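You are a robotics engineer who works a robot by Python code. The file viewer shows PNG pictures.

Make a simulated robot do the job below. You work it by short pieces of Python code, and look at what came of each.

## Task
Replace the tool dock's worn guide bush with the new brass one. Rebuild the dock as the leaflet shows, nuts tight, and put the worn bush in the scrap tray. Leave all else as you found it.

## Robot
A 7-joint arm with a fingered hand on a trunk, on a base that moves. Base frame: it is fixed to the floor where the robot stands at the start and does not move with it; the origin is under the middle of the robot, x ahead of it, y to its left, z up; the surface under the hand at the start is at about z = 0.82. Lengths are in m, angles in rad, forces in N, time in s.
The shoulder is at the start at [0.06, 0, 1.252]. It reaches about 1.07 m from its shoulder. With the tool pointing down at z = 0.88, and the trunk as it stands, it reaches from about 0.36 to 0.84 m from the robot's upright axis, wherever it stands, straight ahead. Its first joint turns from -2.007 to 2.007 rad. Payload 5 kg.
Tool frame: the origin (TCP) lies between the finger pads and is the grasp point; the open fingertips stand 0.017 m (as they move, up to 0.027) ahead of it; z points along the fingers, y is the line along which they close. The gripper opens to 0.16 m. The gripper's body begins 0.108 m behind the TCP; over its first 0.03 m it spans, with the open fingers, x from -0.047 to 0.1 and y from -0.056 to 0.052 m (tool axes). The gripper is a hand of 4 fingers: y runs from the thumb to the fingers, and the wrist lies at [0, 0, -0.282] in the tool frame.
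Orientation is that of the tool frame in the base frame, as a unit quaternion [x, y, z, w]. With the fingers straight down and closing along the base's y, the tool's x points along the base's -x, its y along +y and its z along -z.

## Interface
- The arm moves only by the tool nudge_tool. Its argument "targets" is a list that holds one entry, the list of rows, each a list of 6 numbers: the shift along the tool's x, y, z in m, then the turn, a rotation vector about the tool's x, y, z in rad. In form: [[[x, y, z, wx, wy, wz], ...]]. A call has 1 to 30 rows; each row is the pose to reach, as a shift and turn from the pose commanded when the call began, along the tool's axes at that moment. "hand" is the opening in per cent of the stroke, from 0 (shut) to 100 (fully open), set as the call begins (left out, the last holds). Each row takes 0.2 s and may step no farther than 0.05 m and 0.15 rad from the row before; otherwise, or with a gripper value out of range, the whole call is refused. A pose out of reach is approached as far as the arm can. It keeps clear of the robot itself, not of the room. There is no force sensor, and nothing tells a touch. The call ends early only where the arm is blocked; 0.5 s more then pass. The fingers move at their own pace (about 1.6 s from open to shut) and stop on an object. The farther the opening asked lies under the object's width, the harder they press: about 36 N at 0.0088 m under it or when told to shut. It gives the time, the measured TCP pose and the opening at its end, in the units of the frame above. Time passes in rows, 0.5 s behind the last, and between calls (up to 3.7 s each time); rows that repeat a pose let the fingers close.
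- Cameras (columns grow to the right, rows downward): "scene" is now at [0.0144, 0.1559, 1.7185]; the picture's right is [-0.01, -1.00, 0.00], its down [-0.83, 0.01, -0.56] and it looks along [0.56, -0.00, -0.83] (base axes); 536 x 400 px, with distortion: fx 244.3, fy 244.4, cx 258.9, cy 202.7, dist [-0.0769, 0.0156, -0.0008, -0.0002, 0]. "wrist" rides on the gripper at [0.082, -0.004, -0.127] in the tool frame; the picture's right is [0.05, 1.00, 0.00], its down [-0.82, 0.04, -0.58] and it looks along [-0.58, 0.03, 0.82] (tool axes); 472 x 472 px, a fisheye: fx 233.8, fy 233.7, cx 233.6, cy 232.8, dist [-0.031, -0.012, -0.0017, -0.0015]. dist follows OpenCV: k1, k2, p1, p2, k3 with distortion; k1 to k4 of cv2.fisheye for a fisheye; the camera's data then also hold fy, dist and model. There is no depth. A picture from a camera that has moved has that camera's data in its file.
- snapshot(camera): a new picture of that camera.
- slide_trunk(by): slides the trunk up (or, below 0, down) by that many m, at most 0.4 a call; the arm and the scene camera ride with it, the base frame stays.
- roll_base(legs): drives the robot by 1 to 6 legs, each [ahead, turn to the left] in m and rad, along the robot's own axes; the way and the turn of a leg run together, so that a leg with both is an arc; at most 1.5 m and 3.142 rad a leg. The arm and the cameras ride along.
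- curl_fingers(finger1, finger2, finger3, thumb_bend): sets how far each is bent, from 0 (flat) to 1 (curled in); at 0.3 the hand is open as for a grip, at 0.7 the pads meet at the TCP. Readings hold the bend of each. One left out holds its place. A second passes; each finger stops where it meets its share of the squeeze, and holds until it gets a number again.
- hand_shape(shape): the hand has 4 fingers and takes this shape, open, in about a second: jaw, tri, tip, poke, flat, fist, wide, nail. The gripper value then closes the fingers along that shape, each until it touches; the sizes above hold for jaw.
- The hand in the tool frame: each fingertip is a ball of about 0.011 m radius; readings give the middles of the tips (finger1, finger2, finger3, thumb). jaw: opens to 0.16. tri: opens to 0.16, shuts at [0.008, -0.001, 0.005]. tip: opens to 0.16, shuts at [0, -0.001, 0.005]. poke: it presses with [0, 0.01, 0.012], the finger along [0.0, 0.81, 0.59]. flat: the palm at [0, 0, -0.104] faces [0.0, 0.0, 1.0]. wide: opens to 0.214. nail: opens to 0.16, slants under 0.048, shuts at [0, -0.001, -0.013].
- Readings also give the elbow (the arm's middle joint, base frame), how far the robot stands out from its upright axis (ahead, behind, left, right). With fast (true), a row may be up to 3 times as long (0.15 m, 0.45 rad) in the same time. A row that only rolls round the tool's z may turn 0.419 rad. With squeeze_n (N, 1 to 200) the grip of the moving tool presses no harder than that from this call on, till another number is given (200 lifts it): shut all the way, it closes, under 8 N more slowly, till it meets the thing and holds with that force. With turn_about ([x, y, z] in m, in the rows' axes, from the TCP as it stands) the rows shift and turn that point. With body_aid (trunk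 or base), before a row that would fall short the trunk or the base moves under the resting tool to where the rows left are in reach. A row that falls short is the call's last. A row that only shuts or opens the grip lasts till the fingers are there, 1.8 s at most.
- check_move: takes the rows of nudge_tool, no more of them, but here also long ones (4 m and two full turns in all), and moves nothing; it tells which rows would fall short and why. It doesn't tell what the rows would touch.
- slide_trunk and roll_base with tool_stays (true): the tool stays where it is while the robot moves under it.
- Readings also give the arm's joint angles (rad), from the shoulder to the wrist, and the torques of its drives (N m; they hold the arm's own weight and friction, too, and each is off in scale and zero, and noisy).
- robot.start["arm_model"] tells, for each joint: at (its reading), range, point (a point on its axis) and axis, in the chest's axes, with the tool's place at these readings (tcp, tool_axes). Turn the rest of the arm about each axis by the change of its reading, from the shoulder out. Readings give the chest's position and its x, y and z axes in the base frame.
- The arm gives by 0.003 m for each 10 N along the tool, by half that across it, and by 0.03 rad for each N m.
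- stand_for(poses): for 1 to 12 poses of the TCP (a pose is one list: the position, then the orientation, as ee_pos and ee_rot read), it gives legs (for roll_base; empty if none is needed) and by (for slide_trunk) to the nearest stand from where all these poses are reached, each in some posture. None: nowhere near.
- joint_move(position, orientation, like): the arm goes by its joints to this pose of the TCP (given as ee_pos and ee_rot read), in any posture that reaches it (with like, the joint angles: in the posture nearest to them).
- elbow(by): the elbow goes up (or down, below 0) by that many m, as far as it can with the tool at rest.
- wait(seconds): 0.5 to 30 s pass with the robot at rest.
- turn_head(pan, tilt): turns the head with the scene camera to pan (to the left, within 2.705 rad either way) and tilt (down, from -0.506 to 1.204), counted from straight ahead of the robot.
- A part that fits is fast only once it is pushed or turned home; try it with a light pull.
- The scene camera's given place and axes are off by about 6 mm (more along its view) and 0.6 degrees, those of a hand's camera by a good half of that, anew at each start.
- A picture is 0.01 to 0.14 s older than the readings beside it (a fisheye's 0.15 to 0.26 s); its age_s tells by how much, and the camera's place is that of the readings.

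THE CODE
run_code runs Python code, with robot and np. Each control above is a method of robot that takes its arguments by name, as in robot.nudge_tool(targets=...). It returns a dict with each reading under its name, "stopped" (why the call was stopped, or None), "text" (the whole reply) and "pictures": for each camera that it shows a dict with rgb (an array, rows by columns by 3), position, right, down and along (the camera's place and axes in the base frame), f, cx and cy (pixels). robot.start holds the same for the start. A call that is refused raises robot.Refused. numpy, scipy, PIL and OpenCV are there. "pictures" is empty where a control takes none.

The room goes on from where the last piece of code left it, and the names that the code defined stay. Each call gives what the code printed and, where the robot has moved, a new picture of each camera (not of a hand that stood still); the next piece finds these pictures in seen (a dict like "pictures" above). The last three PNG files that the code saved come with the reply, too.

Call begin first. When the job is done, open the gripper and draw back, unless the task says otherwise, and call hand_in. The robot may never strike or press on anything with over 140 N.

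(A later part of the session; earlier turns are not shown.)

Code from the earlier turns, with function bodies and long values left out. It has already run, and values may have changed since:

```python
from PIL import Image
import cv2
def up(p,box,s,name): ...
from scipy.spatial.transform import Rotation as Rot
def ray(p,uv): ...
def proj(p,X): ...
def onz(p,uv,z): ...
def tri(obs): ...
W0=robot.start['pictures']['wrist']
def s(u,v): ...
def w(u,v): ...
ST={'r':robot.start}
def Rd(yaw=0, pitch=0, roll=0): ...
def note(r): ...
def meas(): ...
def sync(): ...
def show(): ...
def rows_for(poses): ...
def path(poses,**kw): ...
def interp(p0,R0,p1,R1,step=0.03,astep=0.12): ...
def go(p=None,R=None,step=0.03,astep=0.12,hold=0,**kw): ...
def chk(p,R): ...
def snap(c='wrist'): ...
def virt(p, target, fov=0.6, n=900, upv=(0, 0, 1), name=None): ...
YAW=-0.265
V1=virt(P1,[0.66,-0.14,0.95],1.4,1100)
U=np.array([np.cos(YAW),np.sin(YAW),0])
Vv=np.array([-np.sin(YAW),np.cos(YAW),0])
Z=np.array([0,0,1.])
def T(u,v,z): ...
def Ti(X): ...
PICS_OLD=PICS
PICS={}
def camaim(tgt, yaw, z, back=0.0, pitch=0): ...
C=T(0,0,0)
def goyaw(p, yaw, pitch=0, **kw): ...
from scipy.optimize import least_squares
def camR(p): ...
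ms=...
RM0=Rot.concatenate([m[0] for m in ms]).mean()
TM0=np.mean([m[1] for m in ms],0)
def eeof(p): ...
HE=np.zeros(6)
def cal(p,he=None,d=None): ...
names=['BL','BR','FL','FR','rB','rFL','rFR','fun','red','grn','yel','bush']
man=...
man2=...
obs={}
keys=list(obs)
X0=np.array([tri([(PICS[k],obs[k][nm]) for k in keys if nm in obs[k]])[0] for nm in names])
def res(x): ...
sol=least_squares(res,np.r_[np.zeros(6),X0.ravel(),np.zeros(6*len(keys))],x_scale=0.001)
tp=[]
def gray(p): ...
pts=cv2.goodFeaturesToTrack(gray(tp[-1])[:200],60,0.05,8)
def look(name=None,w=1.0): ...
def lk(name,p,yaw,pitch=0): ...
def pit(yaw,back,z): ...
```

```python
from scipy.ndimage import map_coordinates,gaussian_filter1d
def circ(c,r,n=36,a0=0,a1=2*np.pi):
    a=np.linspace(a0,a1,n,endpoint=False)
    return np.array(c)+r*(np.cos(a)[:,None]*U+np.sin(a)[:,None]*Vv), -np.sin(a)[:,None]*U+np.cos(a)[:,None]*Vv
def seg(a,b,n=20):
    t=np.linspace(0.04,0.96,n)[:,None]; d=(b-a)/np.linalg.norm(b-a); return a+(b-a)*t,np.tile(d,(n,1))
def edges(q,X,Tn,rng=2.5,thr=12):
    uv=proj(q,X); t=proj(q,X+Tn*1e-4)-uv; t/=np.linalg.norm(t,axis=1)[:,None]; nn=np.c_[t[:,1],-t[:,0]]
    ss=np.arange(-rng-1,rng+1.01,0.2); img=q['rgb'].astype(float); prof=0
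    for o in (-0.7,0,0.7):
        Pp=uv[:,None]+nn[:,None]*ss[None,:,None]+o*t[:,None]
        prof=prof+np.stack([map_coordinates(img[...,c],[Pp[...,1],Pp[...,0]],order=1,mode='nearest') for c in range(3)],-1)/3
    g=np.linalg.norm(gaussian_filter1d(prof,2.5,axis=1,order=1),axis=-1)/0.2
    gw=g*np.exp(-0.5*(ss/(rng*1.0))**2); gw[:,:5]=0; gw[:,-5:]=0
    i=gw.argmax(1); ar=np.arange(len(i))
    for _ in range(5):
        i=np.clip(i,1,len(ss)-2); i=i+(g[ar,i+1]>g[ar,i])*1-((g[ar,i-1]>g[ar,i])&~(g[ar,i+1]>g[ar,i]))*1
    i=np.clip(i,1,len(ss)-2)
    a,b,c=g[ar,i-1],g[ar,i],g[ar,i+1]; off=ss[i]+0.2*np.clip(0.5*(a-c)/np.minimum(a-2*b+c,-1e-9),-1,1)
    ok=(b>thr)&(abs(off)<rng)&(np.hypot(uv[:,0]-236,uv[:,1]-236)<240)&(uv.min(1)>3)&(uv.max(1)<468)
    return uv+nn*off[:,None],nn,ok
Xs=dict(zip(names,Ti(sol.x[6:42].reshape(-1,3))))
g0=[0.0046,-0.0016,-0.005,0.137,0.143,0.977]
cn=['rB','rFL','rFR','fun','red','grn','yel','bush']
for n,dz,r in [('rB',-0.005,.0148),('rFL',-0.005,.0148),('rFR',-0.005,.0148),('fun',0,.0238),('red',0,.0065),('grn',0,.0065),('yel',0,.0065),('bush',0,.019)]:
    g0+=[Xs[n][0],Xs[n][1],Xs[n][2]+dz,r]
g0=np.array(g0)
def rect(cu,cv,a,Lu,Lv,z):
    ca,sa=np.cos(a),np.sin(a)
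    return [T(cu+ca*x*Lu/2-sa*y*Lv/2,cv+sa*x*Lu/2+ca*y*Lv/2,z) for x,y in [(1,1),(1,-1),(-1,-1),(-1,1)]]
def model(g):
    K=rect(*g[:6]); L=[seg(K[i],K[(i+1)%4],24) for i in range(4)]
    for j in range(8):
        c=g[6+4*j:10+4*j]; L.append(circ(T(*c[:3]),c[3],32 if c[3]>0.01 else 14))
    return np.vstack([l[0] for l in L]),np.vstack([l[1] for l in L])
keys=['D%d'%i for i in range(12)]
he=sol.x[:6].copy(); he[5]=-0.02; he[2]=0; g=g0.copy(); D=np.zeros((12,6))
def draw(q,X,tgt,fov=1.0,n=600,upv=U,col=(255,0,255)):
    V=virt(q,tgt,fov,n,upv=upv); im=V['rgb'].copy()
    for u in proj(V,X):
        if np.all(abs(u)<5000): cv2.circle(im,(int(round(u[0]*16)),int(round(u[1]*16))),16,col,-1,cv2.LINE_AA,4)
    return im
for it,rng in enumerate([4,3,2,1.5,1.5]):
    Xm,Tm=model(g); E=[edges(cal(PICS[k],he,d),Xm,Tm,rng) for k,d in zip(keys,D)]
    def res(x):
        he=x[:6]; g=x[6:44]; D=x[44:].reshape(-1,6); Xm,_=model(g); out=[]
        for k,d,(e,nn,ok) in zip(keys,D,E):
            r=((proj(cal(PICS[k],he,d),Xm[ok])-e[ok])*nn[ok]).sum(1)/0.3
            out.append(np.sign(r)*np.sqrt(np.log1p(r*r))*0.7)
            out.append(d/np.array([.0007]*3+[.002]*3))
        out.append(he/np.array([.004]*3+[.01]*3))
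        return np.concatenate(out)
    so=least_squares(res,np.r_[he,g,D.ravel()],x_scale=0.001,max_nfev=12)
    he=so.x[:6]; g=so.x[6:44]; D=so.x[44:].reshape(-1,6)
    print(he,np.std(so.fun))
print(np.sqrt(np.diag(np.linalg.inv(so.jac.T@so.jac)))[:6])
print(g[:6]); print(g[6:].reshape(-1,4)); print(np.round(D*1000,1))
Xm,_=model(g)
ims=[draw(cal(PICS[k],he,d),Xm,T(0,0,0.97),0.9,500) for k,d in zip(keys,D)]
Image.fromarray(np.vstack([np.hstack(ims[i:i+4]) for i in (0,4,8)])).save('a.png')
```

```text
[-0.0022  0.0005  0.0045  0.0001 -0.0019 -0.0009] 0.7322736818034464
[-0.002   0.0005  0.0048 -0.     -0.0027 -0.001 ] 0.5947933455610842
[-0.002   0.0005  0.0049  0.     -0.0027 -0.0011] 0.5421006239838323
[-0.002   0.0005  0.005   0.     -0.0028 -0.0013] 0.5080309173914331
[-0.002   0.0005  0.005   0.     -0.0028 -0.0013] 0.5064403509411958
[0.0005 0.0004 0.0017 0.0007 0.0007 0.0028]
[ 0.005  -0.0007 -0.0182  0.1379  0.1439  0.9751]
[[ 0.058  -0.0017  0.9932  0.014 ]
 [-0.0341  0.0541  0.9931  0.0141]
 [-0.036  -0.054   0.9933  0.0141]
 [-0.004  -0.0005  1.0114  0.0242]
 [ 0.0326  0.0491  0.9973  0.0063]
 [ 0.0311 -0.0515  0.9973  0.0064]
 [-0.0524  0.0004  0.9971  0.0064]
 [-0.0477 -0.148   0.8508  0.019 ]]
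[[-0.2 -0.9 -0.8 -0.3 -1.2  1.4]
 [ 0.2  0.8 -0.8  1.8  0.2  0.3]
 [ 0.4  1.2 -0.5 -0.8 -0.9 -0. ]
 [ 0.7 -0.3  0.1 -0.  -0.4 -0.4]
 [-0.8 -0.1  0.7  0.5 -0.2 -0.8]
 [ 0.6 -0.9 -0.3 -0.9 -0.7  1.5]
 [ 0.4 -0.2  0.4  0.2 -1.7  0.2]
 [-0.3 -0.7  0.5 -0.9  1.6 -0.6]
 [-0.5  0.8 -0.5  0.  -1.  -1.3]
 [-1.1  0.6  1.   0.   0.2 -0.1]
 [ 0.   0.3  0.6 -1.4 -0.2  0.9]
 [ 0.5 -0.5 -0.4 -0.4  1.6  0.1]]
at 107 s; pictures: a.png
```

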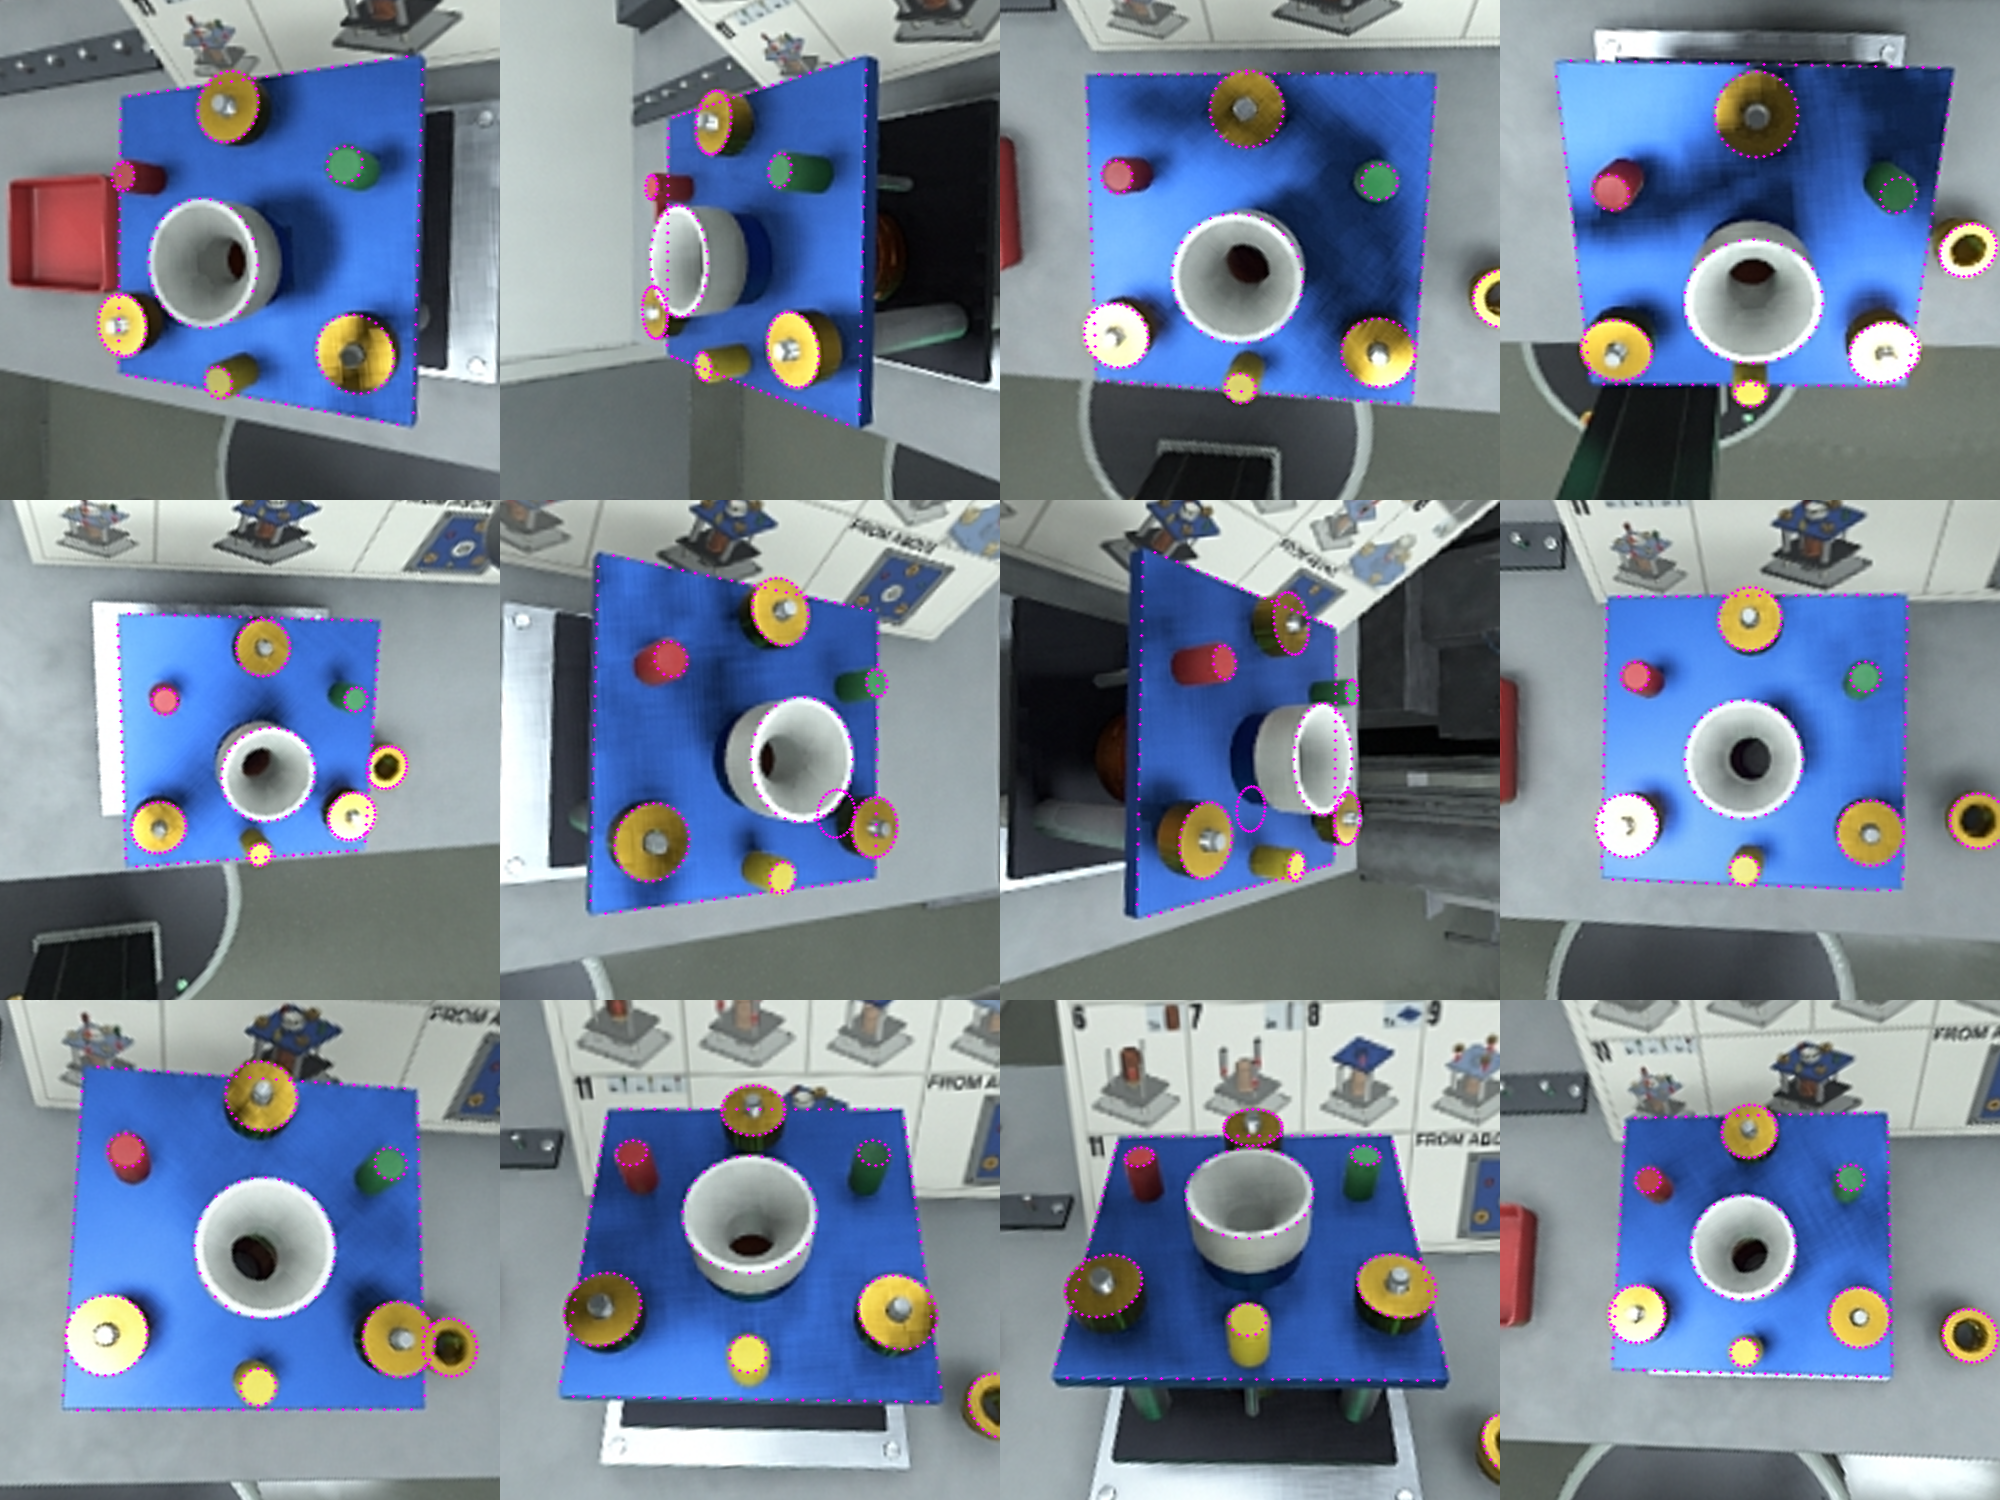

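```python
HE=he.copy(); G=g.copy(); DD=dict(zip(keys,D))
dp=np.mean([cal(PICS[k],he,DD[k])['tcp']-PICS[k]['cmd'][0] for k in keys],0)
dr=np.mean([(cal(PICS[k],he,DD[k])['Rt']*PICS[k]['cmd'][1].inv()).as_rotvec() for k in keys],0)
print(dp,dr)
ST['p']=ST['p']+dp; ST['R']=Rot.from_rotvec(dr)*ST['R']
goyaw(T(-0.05,0.22,1.05),YAW-1.57)
ims=[]
for sh in ['tip','tri','nail']:
    r=note(robot.hand_shape(shape=sh)); print(sh,r['width'],r['bend'],r['fingertips'])
    for h in [30,17,8]:
        r=go(hand=h,hold=5); print(h,r['width'],r['bend'],r['fingertips'])
        if h==17: ims.append(snap()['rgb'])
Image.fromarray(np.hstack(ims)).resize((2124,708),Image.LANCZOS).save('a.png'); show()
```

```text
[ 0.0009 -0.0006  0.0003] [ 0.0013  0.0017 -0.0037]
tip 0.1601 [0.05, 0.3, 0.05, 0.25] [[0.0296, 0.1209, -0.0112], [0.0, 0.0913, 0.0061], [-0.0298, 0.1208, -0.0111], [0.0009, -0.093, 0.0042]]
30 0.0481 [0.02, 0.58, 0.02, 0.58] [[0.0304, 0.124, -0.0146], [-0.0004, 0.035, 0.0066], [-0.0308, 0.1241, -0.0149], [-0.0001, -0.0366, 0.0036]]
17 0.0282 [0.01, 0.63, 0.01, 0.63] [[0.0301, 0.1248, -0.0149], [-0.0002, 0.024, 0.0065], [-0.0296, 0.1249, -0.0148], [0.0, -0.0262, 0.0042]]
8 0.0121 [0.0, 0.67, 0.0, 0.67] [[0.0301, 0.1248, -0.0149], [0.0002, 0.017, 0.0057], [-0.0296, 0.1249, -0.0148], [0.0002, -0.019, 0.0044]]
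tri 0.159 [0.3, 0.31, 0.0, 0.32] [[0.0304, 0.0918, 0.006], [-0.0001, 0.0888, 0.0068], [-0.0296, 0.1249, -0.0148], [-0.0002, -0.0888, 0.0044]]
30 0.0485 [0.58, 0.58, 0.01, 0.58] [[0.0302, 0.0348, 0.0068], [-0.0006, 0.0343, 0.0057], [-0.0296, 0.1249, -0.0148], [0.0003, -0.0368, 0.0038]]
17 0.0269 [0.63, 0.64, 0.02, 0.63] [[0.03, 0.0239, 0.0061], [0.0009, 0.0232, 0.0058], [-0.0296, 0.1249, -0.0148], [-0.0003, -0.0261, 0.0047]]
8 0.0133 [0.67, 0.67, 0.01, 0.67] [[0.0303, 0.0162, 0.0065], [0.0, 0.0168, 0.0063], [-0.0296, 0.1249, -0.0148], [-0.0001, -0.0186, 0.0043]]
nail 0.1598 [0.07, 0.31, 0.01, 0.33] [[0.0306, 0.1192, -0.0104], [0.0002, 0.0892, 0.0064], [-0.0296, 0.1249, -0.0148], [-0.0002, -0.0864, 0.006]]
30 0.048 [0.04, 0.62, 0.02, 0.45] [[0.0304, 0.1206, -0.0112], [0.0002, 0.0348, -0.0115], [-0.0297, 0.1242, -0.0146], [-0.0005, -0.0367, -0.014]]
17 0.0262 [0.03, 0.69, 0.02, 0.53] [[0.0303, 0.1216, -0.0115], [-0.0001, 0.0243, -0.012], [-0.0298, 0.1233, -0.0134], [0.0, -0.0264, -0.0139]]
8 0.0119 [0.01, 0.72, 0.03, 0.58] [[0.0299, 0.1245, -0.0153], [-0.0009, 0.0168, -0.0116], [-0.0296, 0.1227, -0.012], [0.0003, -0.0186, -0.0132]]
t 136.9 pos [0.5495 0.1965 1.0489] err mm [ 0.1  1.1 -1.1] rot err [0.    0.003 0.003] w 0.0119 q [-0.093, 0.185, 0.058, 2.325, -0.208, 0.737, -0.033]
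at 137 s; pictures: scene, wrist
```

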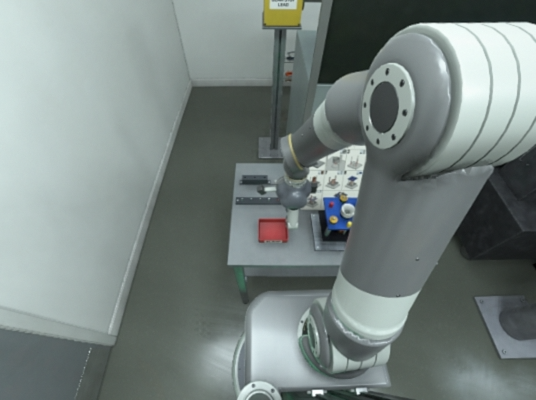

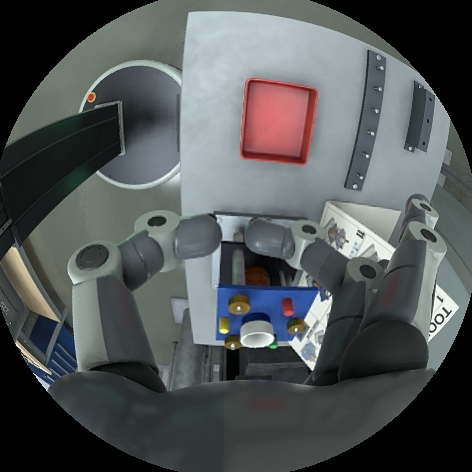

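View /workdir/runs/start0/a.png

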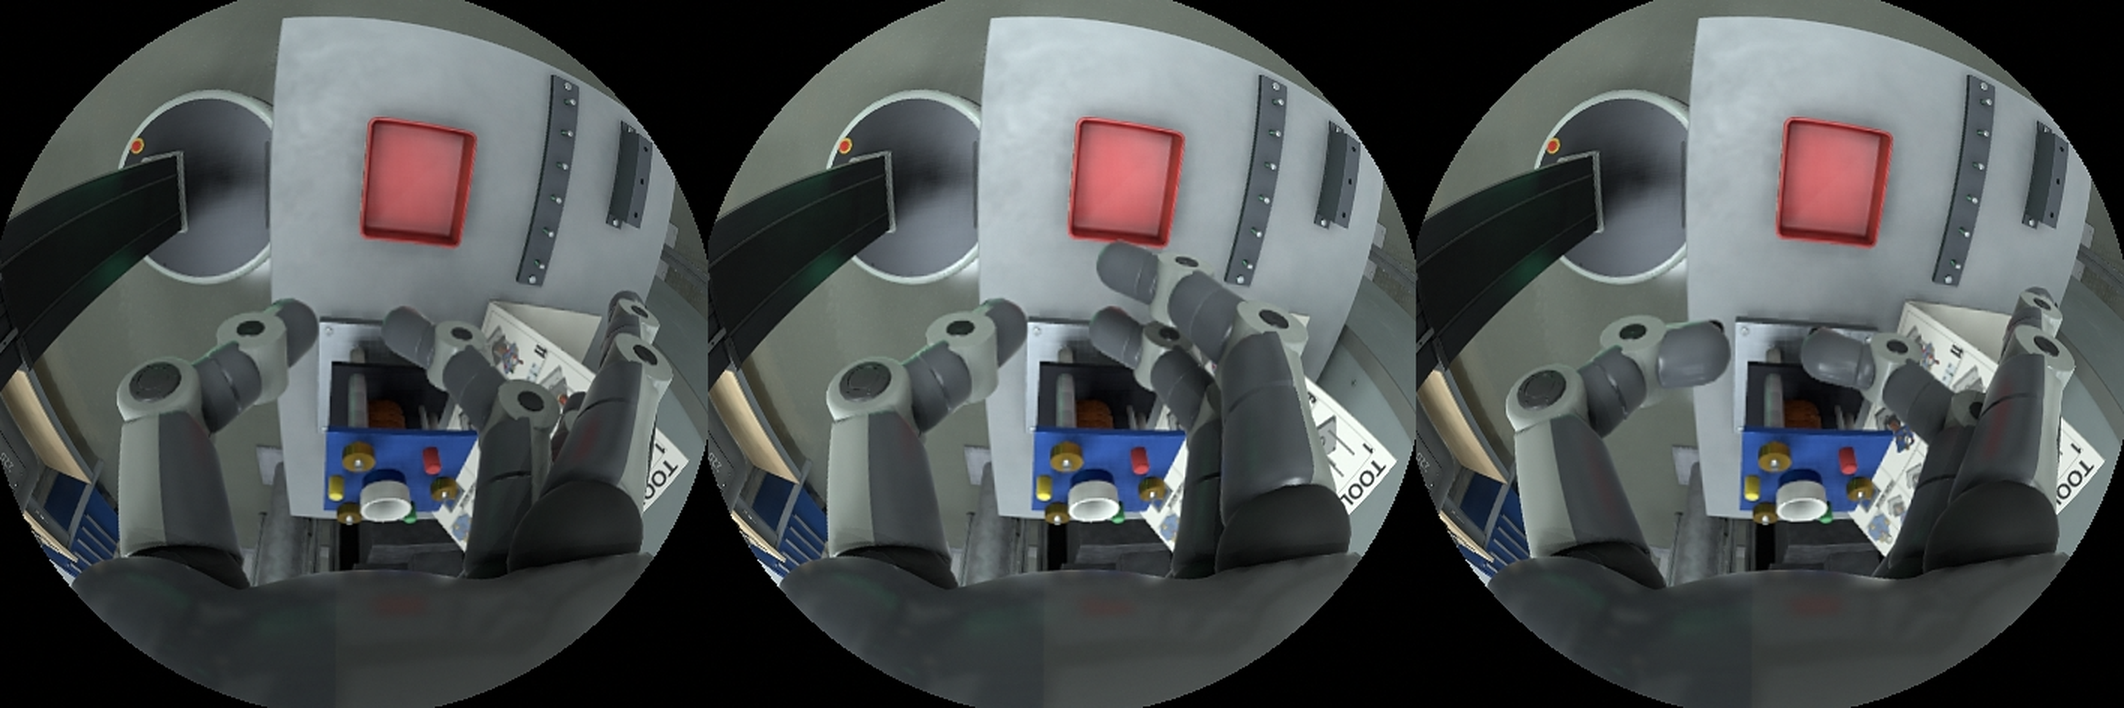

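```python
def cq(p,wc=0.5):
    e,R=eeof(p); e2,R2=p['ee']
    pos=(1-wc)*(e+e2)/2+wc*p['cmd'][0]
    dr=(R2*R.inv()).as_rotvec()*0.3
    return cal(p,HE,np.r_[pos-e,dr])
def save(ims,name='a.png',cols=None):
    if isinstance(ims,np.ndarray): ims=[ims]
    cols=cols or len(ims)
    while len(ims)%cols: ims.append(np.zeros_like(ims[0]))
    Image.fromarray(np.vstack([np.hstack(ims[i:i+cols]) for i in range(0,len(ims),cols)])).save(name)
def ortho(q,c,half=0.03,n=600):
    # top view on the plane through c; up=+u, left=+v
    a=(np.arange(n)-n/2)/(n/2)*half; vv,uu=np.meshgrid(-a,-a)
    X=np.array(c)+uu[...,None]*U+vv[...,None]*Vv
    uv=proj(q,X.reshape(-1,3)).reshape(n,n,2).astype(np.float32)
    return cv2.remap(q['rgb'],uv[...,0],uv[...,1],cv2.INTER_CUBIC)
note(robot.hand_shape(shape='tip')); go(hand=50)
B=T(0.277,0.333,0.865)
lk('B0',camaim(B,YAW-1.57,0.93,0.08),YAW-1.57); show()
lk('B1',camaim(B,YAW-0.3,0.93,0.11),YAW-0.3); show()
lk('B2',camaim(B,YAW-2.6,0.93,0.04),YAW-2.6); show()
save([virt(cq(PICS[k]),B,0.9,640,upv=U)['rgb'] for k in ['B0','B1','B2']])
```

```text
t 144.2 pos [0.8938 0.2187 0.9306] err mm [-0.2  1.8  0.6] rot err [0.    0.003 0.006] w 0.08 q [-0.22, 1.105, 0.03, 1.037, -0.351, 1.176, -0.077]
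t 147.6 pos [0.8705 0.2341 0.9313] err mm [-0.4  0.3  1.3] rot err [ 0.001 -0.002  0.001] w 0.08 q [-0.108, 1.054, 0.269, 1.176, -0.588, 1.107, -1.157]
t 152.5 pos [0.8537 0.2078 0.9294] err mm [-0.4  0.4 -0.6] rot err [0.004 0.003 0.002] w 0.08 q [-0.34, 1.009, -0.213, 1.255, -0.051, 1.056, 0.824]
at 153 s; pictures: scene, wrist, a.png
```

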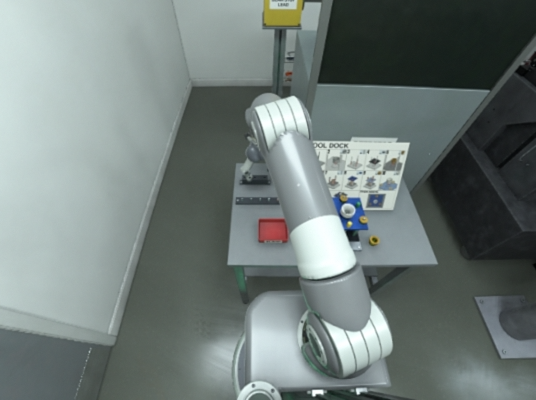

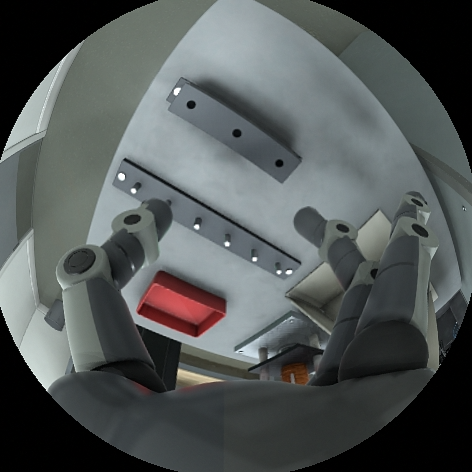

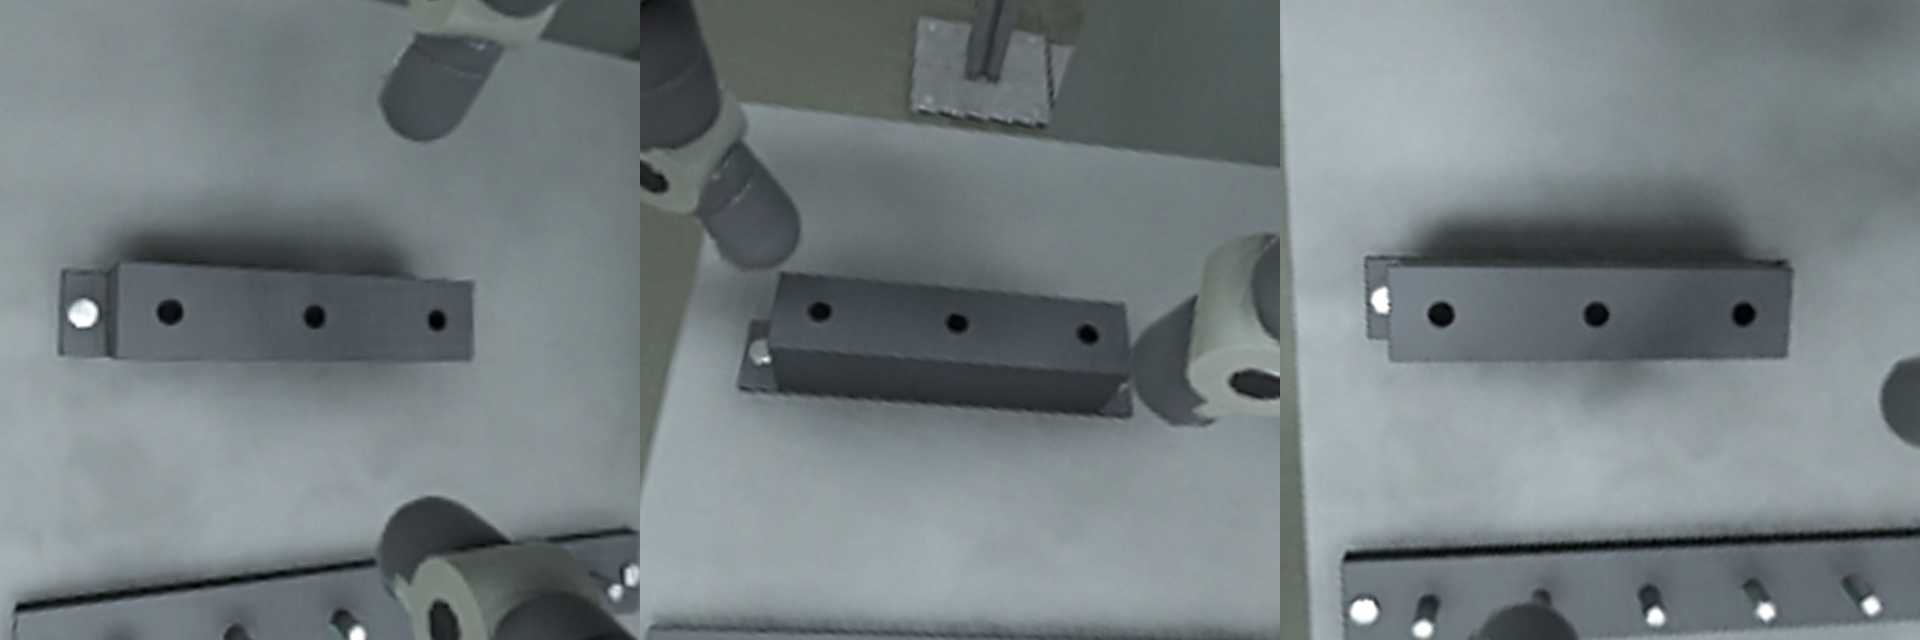

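```python
def fitc(qs,c0,r0,free='uvzr',rngs=(3,2,1.5,1.2),n=32,mask=None,thr=10):
    x=np.r_[c0,r0].astype(float); idx=[i for i,ch in enumerate('uvzr') if ch in free]
    for rng in rngs:
        X,Tn=circ(T(*x[:3]),x[3],n); E=[edges(q,X,Tn,rng,thr) for q in qs]
        if mask is not None: E=[(e,nn,ok&mask(q,X)) for q,(e,nn,ok) in zip(qs,E)]
        def res(y):
            xx=x.copy(); xx[idx]=y; X,_=circ(T(*xx[:3]),xx[3],n)
            return np.concatenate([((proj(q,X[ok])-e[ok])*nn[ok]).sum(1) for q,(e,nn,ok) in zip(qs,E)])
        so=least_squares(res,x[idx],loss='cauchy',f_scale=0.3,x_scale=0.001); x[idx]=so.x
    return x,round(float(np.median(abs(so.fun))),2),len(so.fun)
qs=[cq(PICS[k]) for k in ['B0','B1','B2']]; Vs=[virt(q,B,0.9,640,upv=U) for q in qs]
HOLE=[]
for l in [[(169,312),(179,312),(161,314)],[(314,317),(317,323),(316,314)],[(437,320),(448,334),(463,314)]]:
    X,e=tri(list(zip(Vs,l))); f=fitc(qs,Ti(X),0.0038); print(Ti(X),e,f); HOLE.append(f[0])
    print([fitc([q],f[0][:3],f[0][3],'uv')[0][:2] for q in qs])
goyaw(T(0.1,0.3,1.0),YAW-1.57)
lk('S1',T(0.0,0.15,0.985),YAW-1.57,0.6); show()
q=cq(PICS['S1']); print(Ti(q['position']))
def elev(q,c,hor,half=0.1,n=1000):
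    a=(np.arange(n)-n/2)/(n/2)*half; hh,zz=np.meshgrid(a,-a)
    X=np.array(c)+hh[...,None]*hor+zz[...,None]*Z
    uv=proj(q,X.reshape(-1,3)).reshape(n,n,2).astype(np.float32)
    im=cv2.remap(q['rgb'],uv[...,0],uv[...,1],cv2.INTER_CUBIC)
    for zk in np.arange(np.ceil((c[2]-half)*100),(c[2]+half)*100):
        y=int(round(n/2-(zk/100-c[2])/half*n/2)); cv2.line(im,(0,y),(25,y),(255,0,255),1); cv2.putText(im,'%.2f'%(zk/100),(27,y+4),0,0.4,(255,0,255),1)
    return im
save(elev(q,T(0,0,0.92),-U,0.11,1100))
```

```text
[0.2789 0.3785 0.8605] [array([-1. ,  0.4]), array([ 1. , -0.4]), array([-0.1,  0.1])] (array([0.2789, 0.3784, 0.861 , 0.0036]), 0.13, 96)
[array([0.2791, 0.378 ]), array([0.2787, 0.3786]), array([0.2789, 0.3784])]
[0.2781 0.3335 0.861 ] [array([-0.4, -0.2]), array([-0.2, -0.1]), array([0.7, 0.3])] (array([0.2781, 0.3335, 0.8611, 0.0035]), 0.14, 96)
[array([0.2782, 0.3333]), array([0.278 , 0.3334]), array([0.2781, 0.3338])]
[0.2774 0.2885 0.861 ] [array([-0.3,  0.3]), array([-0.8, -0.2]), array([ 1.3, -0. ])] (array([0.2773, 0.2885, 0.8608, 0.0035]), 0.15, 96)
[array([0.2775, 0.2885]), array([0.2773, 0.2883]), array([0.2773, 0.2887])]
t 158.2 pos [0.5814 0.1147 0.9846] err mm [ 2.1 -0.1 -0.4] rot err [ 0.004  0.001 -0.   ] w 0.08 q [-0.663, 0.602, -0.38, 2.136, -0.766, 0.836, 0.571]
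[-0.0031  0.285   1.0421]
at 158 s; pictures: scene, wrist, a.png
```

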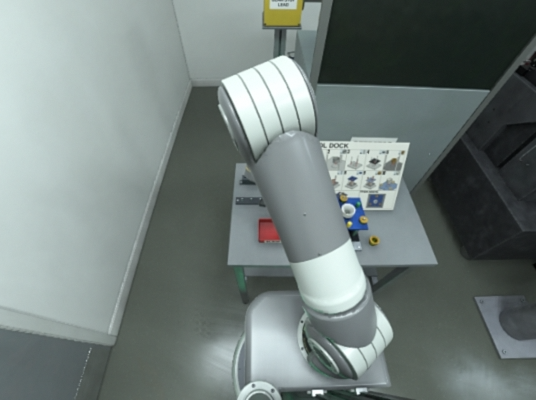

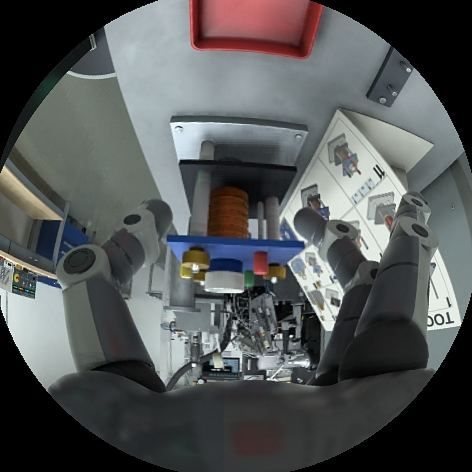

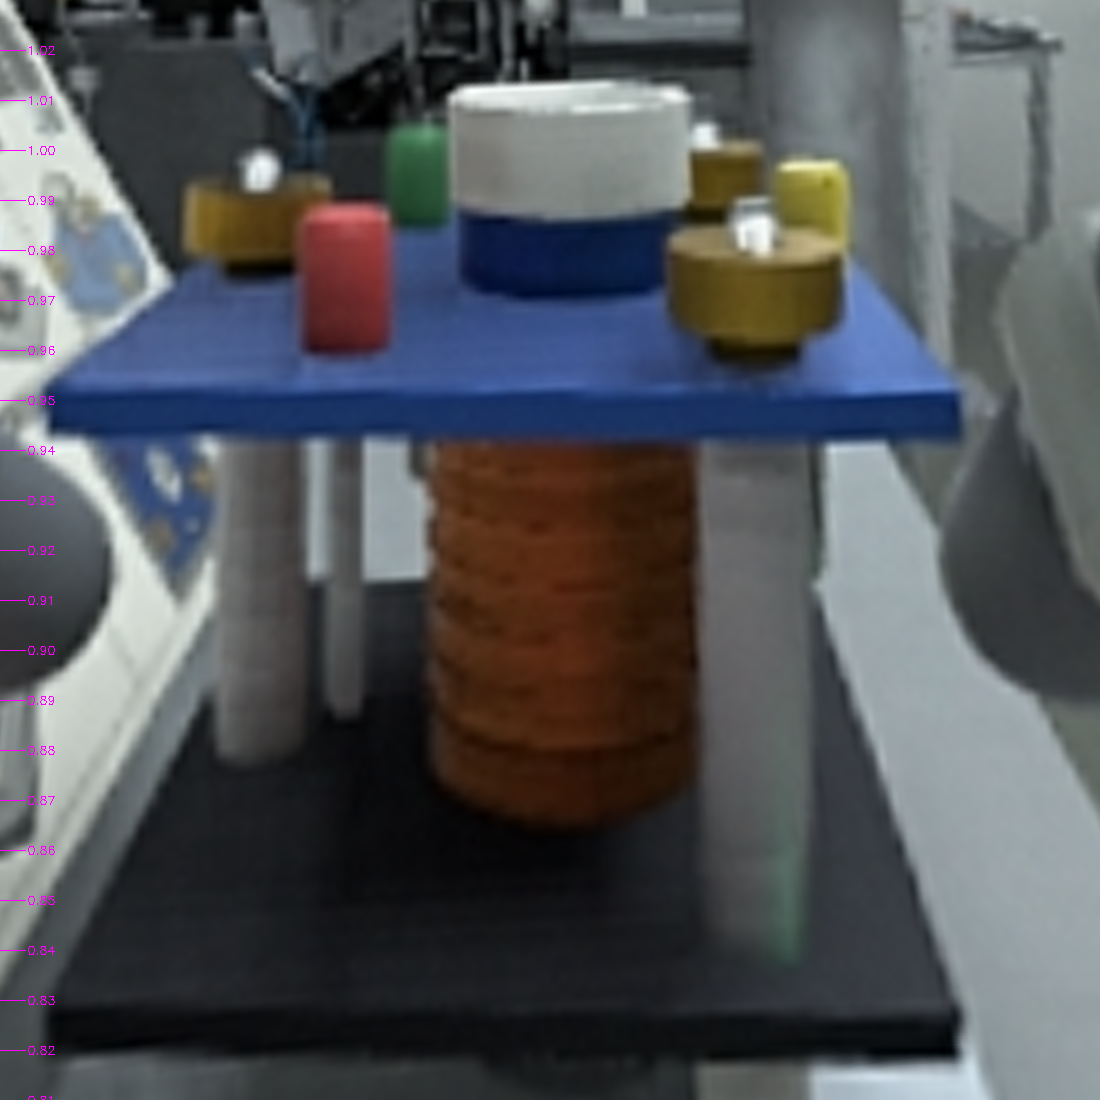

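```python
def toolcam(p):
    M=(Rot.from_rotvec(HE[3:])*RM0).as_matrix(); q=dict(p); q.update(position=TM0+HE[:3],right=M[:,0],down=M[:,1],along=M[:,2]); return q
def toolview(p,x=0.0,c=(0,-0.02),half=0.11,n=1100,grid=True):
    # plane x=const of the tool frame; right=+y, down=+z
    q=toolcam(p); a=(np.arange(n)-n/2)/(n/2)*half; yy,zz=np.meshgrid(a+c[0],a+c[1])
    uv=proj(q,np.stack([np.full_like(yy,x),yy,zz],-1).reshape(-1,3)).reshape(n,n,2).astype(np.float32)
    im=cv2.remap(q['rgb'],uv[...,0],uv[...,1],cv2.INTER_CUBIC)
    px=lambda y,z:(int(round(n/2+(y-c[0])/half*n/2)),int(round(n/2+(z-c[1])/half*n/2)))
    if grid:
        for y in np.arange(-0.2,0.2,0.01):
            for z in np.arange(-0.2,0.2,0.01): cv2.circle(im,px(y,z),3 if abs(y)<1e-6 or abs(z)<1e-6 else 1,(255,0,255),-1)
    return im
goyaw(T(-0.02,0.24,1.02),YAW-1.57); go(hand=15,hold=3); p=look('F'); print(p['tips'])
save(toolview(p,0.0,c=(0.01,-0.04),half=0.11))
# leaflet plane from its corners
q9,q4=cal(PICS['D11'],HE,DD['D11']),cal(PICS['D4'],HE,DD['D4'])
save([cv2.resize(PICS[k]['rgb'],None,fx=2,fy=2,interpolation=cv2.INTER_CUBIC) for k in ('D11','D4')],'b.png')
```

```text
[[ 0.0299  0.124  -0.0138]
 [-0.0005  0.0221  0.0057]
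 [-0.0308  0.1236 -0.0135]
 [ 0.0004 -0.0251  0.0046]]
at 164 s; pictures: scene, wrist, a.png, b.png
```

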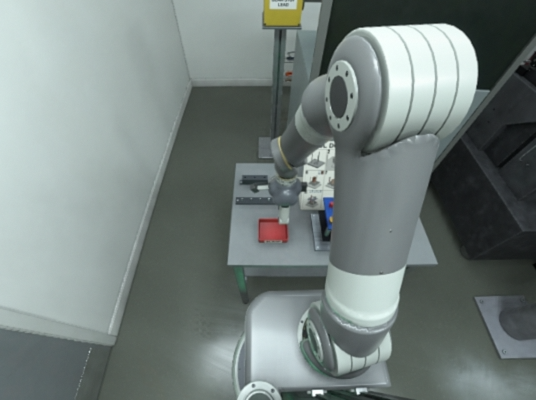

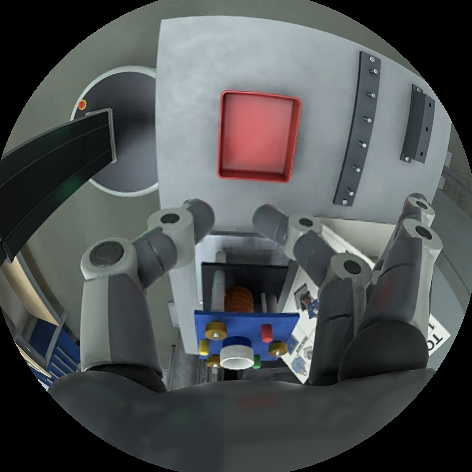

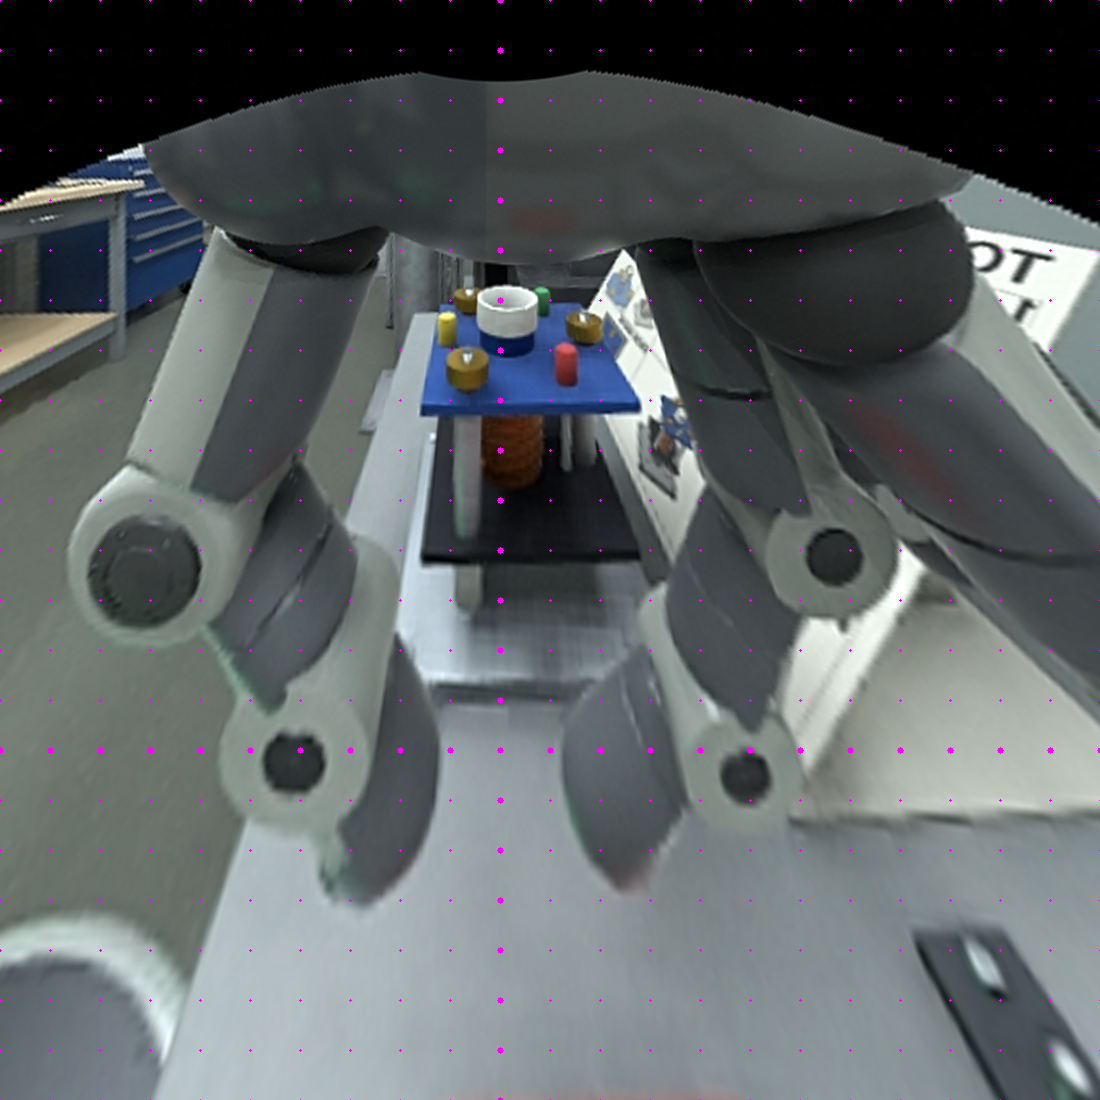

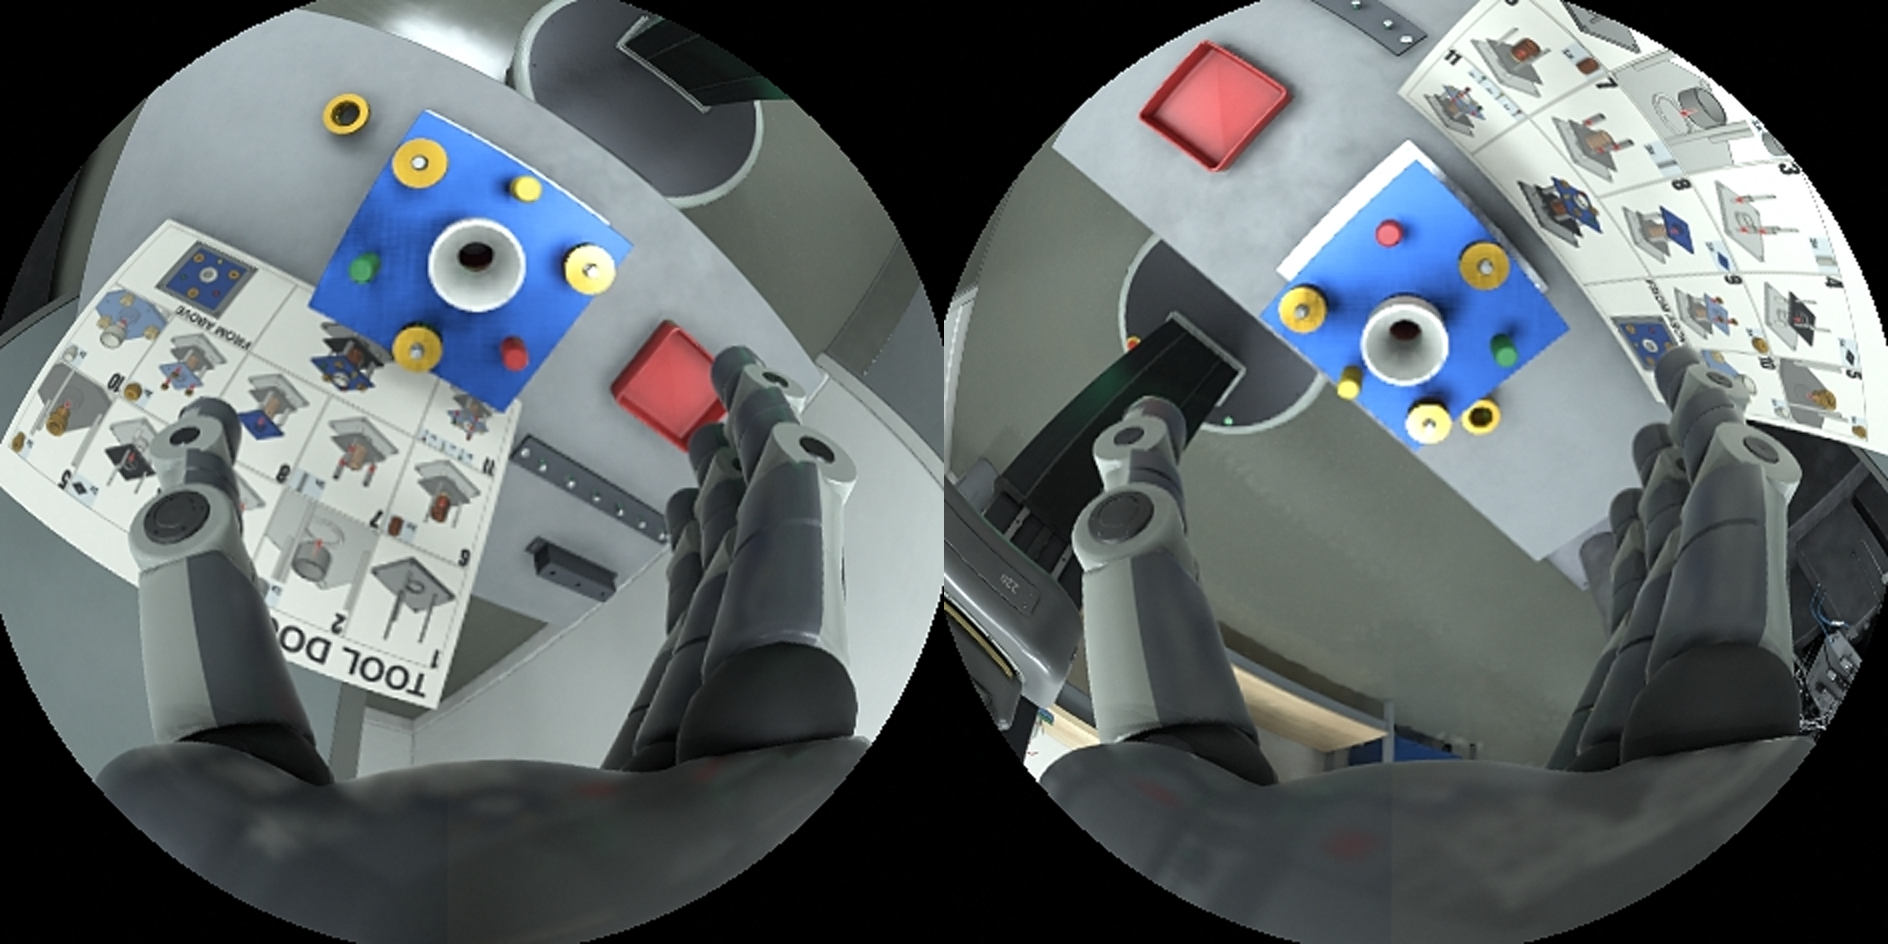

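```python
X,e=tri([(q9,(219,354)),(V1,(232,226)),(cal(PICS_OLD['L3']),(271,279))]); print('TL',Ti(X),e)
X,e=tri([(q9,(83.3,109.3)),(V1,(845,725)),(W0,w(686,638))]); print('BR',Ti(X),e)
X,e=tri([(q4,(227,46)),(cal(PICS_OLD['L3']),(279,52))]); print('BL',Ti(X),e)
GG=G[6:].reshape(-1,4)
NUT=dict(B=GG[0,:3],FL=GG[1,:3],FR=GG[2,:3]); FUN=GG[3,:3]; PIN=dict(red=GG[4,:3],grn=GG[5,:3],yel=GG[6,:3]); BUSH=GG[7,:3]
ZP=0.9751
def mv(u,v,z,hd=None,pitch=None,**kw):
    return goyaw(T(u,v,z),ST['yaw'] if hd is None else YAW+hd,ST['pitch'] if pitch is None else pitch,**kw)
def cur(): return Ti(ST['p'])
def vz(z,step=0.01,**kw):
    c=cur(); return mv(c[0],c[1],z,step=step,**kw)
def grip(mm,hold=2,**kw):
    r=go(hand=mm/1.6,hold=hold,**kw); return r
vz(1.07,0.03); grip(27)
mv(*PIN['yel'][:2],1.07,0); vz(1.025); p=look('y0'); show()
q=cq(p); f=fitc([q],PIN['yel'],0.0064,'uv'); print(f, q['Rt'].inv().apply(T(*f[0][:3])-q['tcp']))
save(draw(q,circ(T(*PIN['yel']),0.0064)[0],T(*PIN['yel']),0.8,800))
```

```text
TL [0.2627 0.1301 1.0883] [array([-0.5,  0.2]), array([-0.2,  1.7]), array([0.3, 0.4])]
BR [ 0.1115 -0.2899  0.8224] [array([ 0. , -0.6]), array([-2. , -2.1]), array([-0.3, -0.2])]
BL [0.1183 0.1315 0.8227] [array([0.3, 0.2]), array([0.5, 0.1])]
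t 171.0 pos [ 0.4904 -0.0162  1.0237] err mm [ 0.8 -0.3 -1.3] rot err [-0.002  0.002  0.002] w 0.0276 q [0.393, 0.295, -0.033, 2.255, -0.159, 0.688, -2.187]
(array([-0.0521,  0.0011,  0.9971,  0.0064]), 0.31, 28) [-0.0002  0.0009  0.0274]
at 171 s; pictures: scene, wrist, a.png
```

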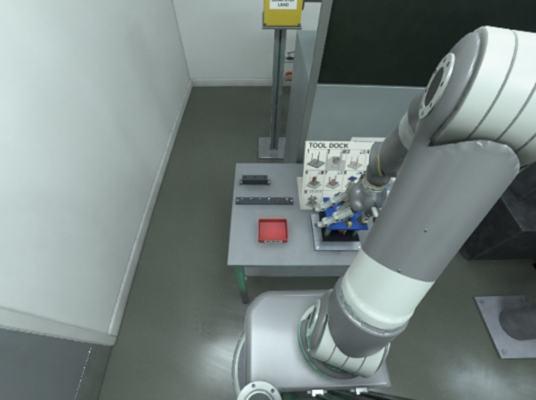

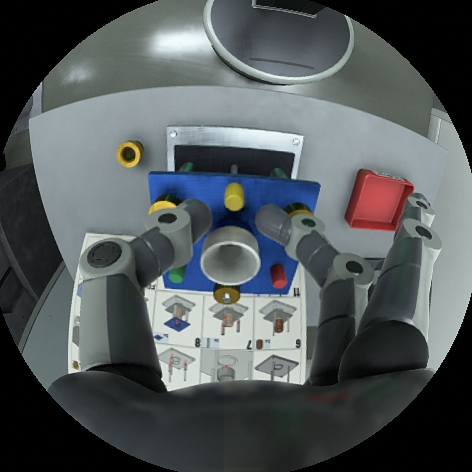

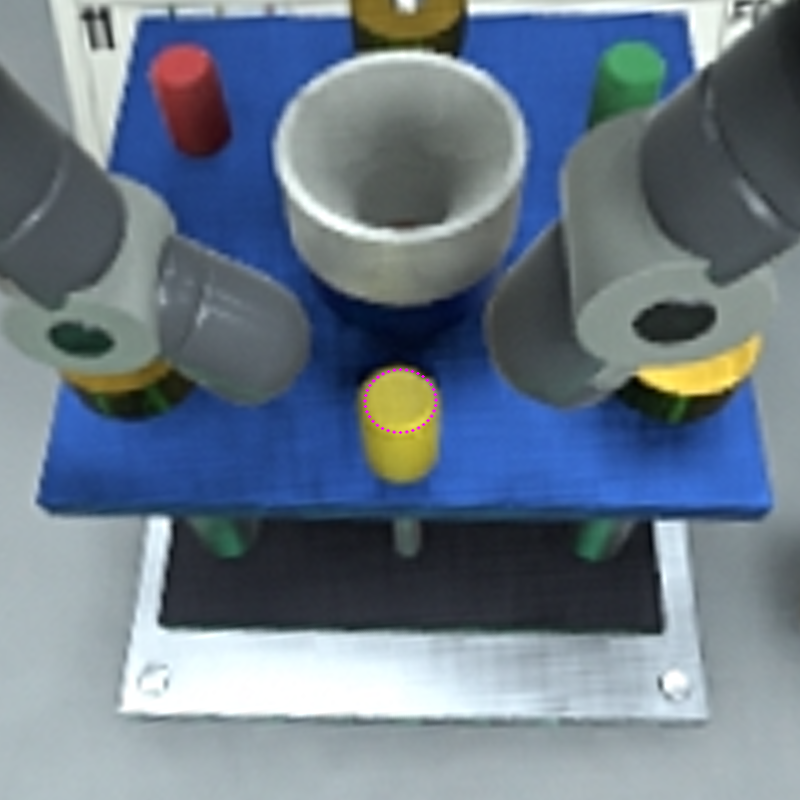

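```python
vz(0.995); p0=look('y1',0.5)
r=grip(0,3,squeeze_n=10); print(r['width'],r['fingertips']); p1=look('y2',0.5)
vz(1.005,0.005); p2=look('y3',0.5); show(); print(ST['r']['fingertips'])
def tv(p,c=(0,0,0.015),fov=0.6,n=600): return virt(toolcam(p),c,fov,n,upv=(0,0,-1))
save([tv(p)['rgb'] for p in (p0,p1,p2)])
```

```text
0.0112 [[0.0299, 0.1054, 0.0001], [0.0002, 0.0152, 0.0064], [-0.0303, 0.1035, 0.0011], [-0.0001, -0.017, 0.0035]]
t 176.0 pos [ 0.488  -0.015   1.0044] err mm [-1.6  0.9 -0.6] rot err [0.    0.002 0.002] w 0.0112 q [0.398, 0.34, -0.028, 2.264, -0.141, 0.625, -2.169]
[[0.0299, 0.1081, -0.001], [0.0002, 0.0152, 0.0064], [-0.0299, 0.108, -0.0006], [-0.0001, -0.017, 0.0035]]
at 176 s; pictures: scene, wrist, a.png
```

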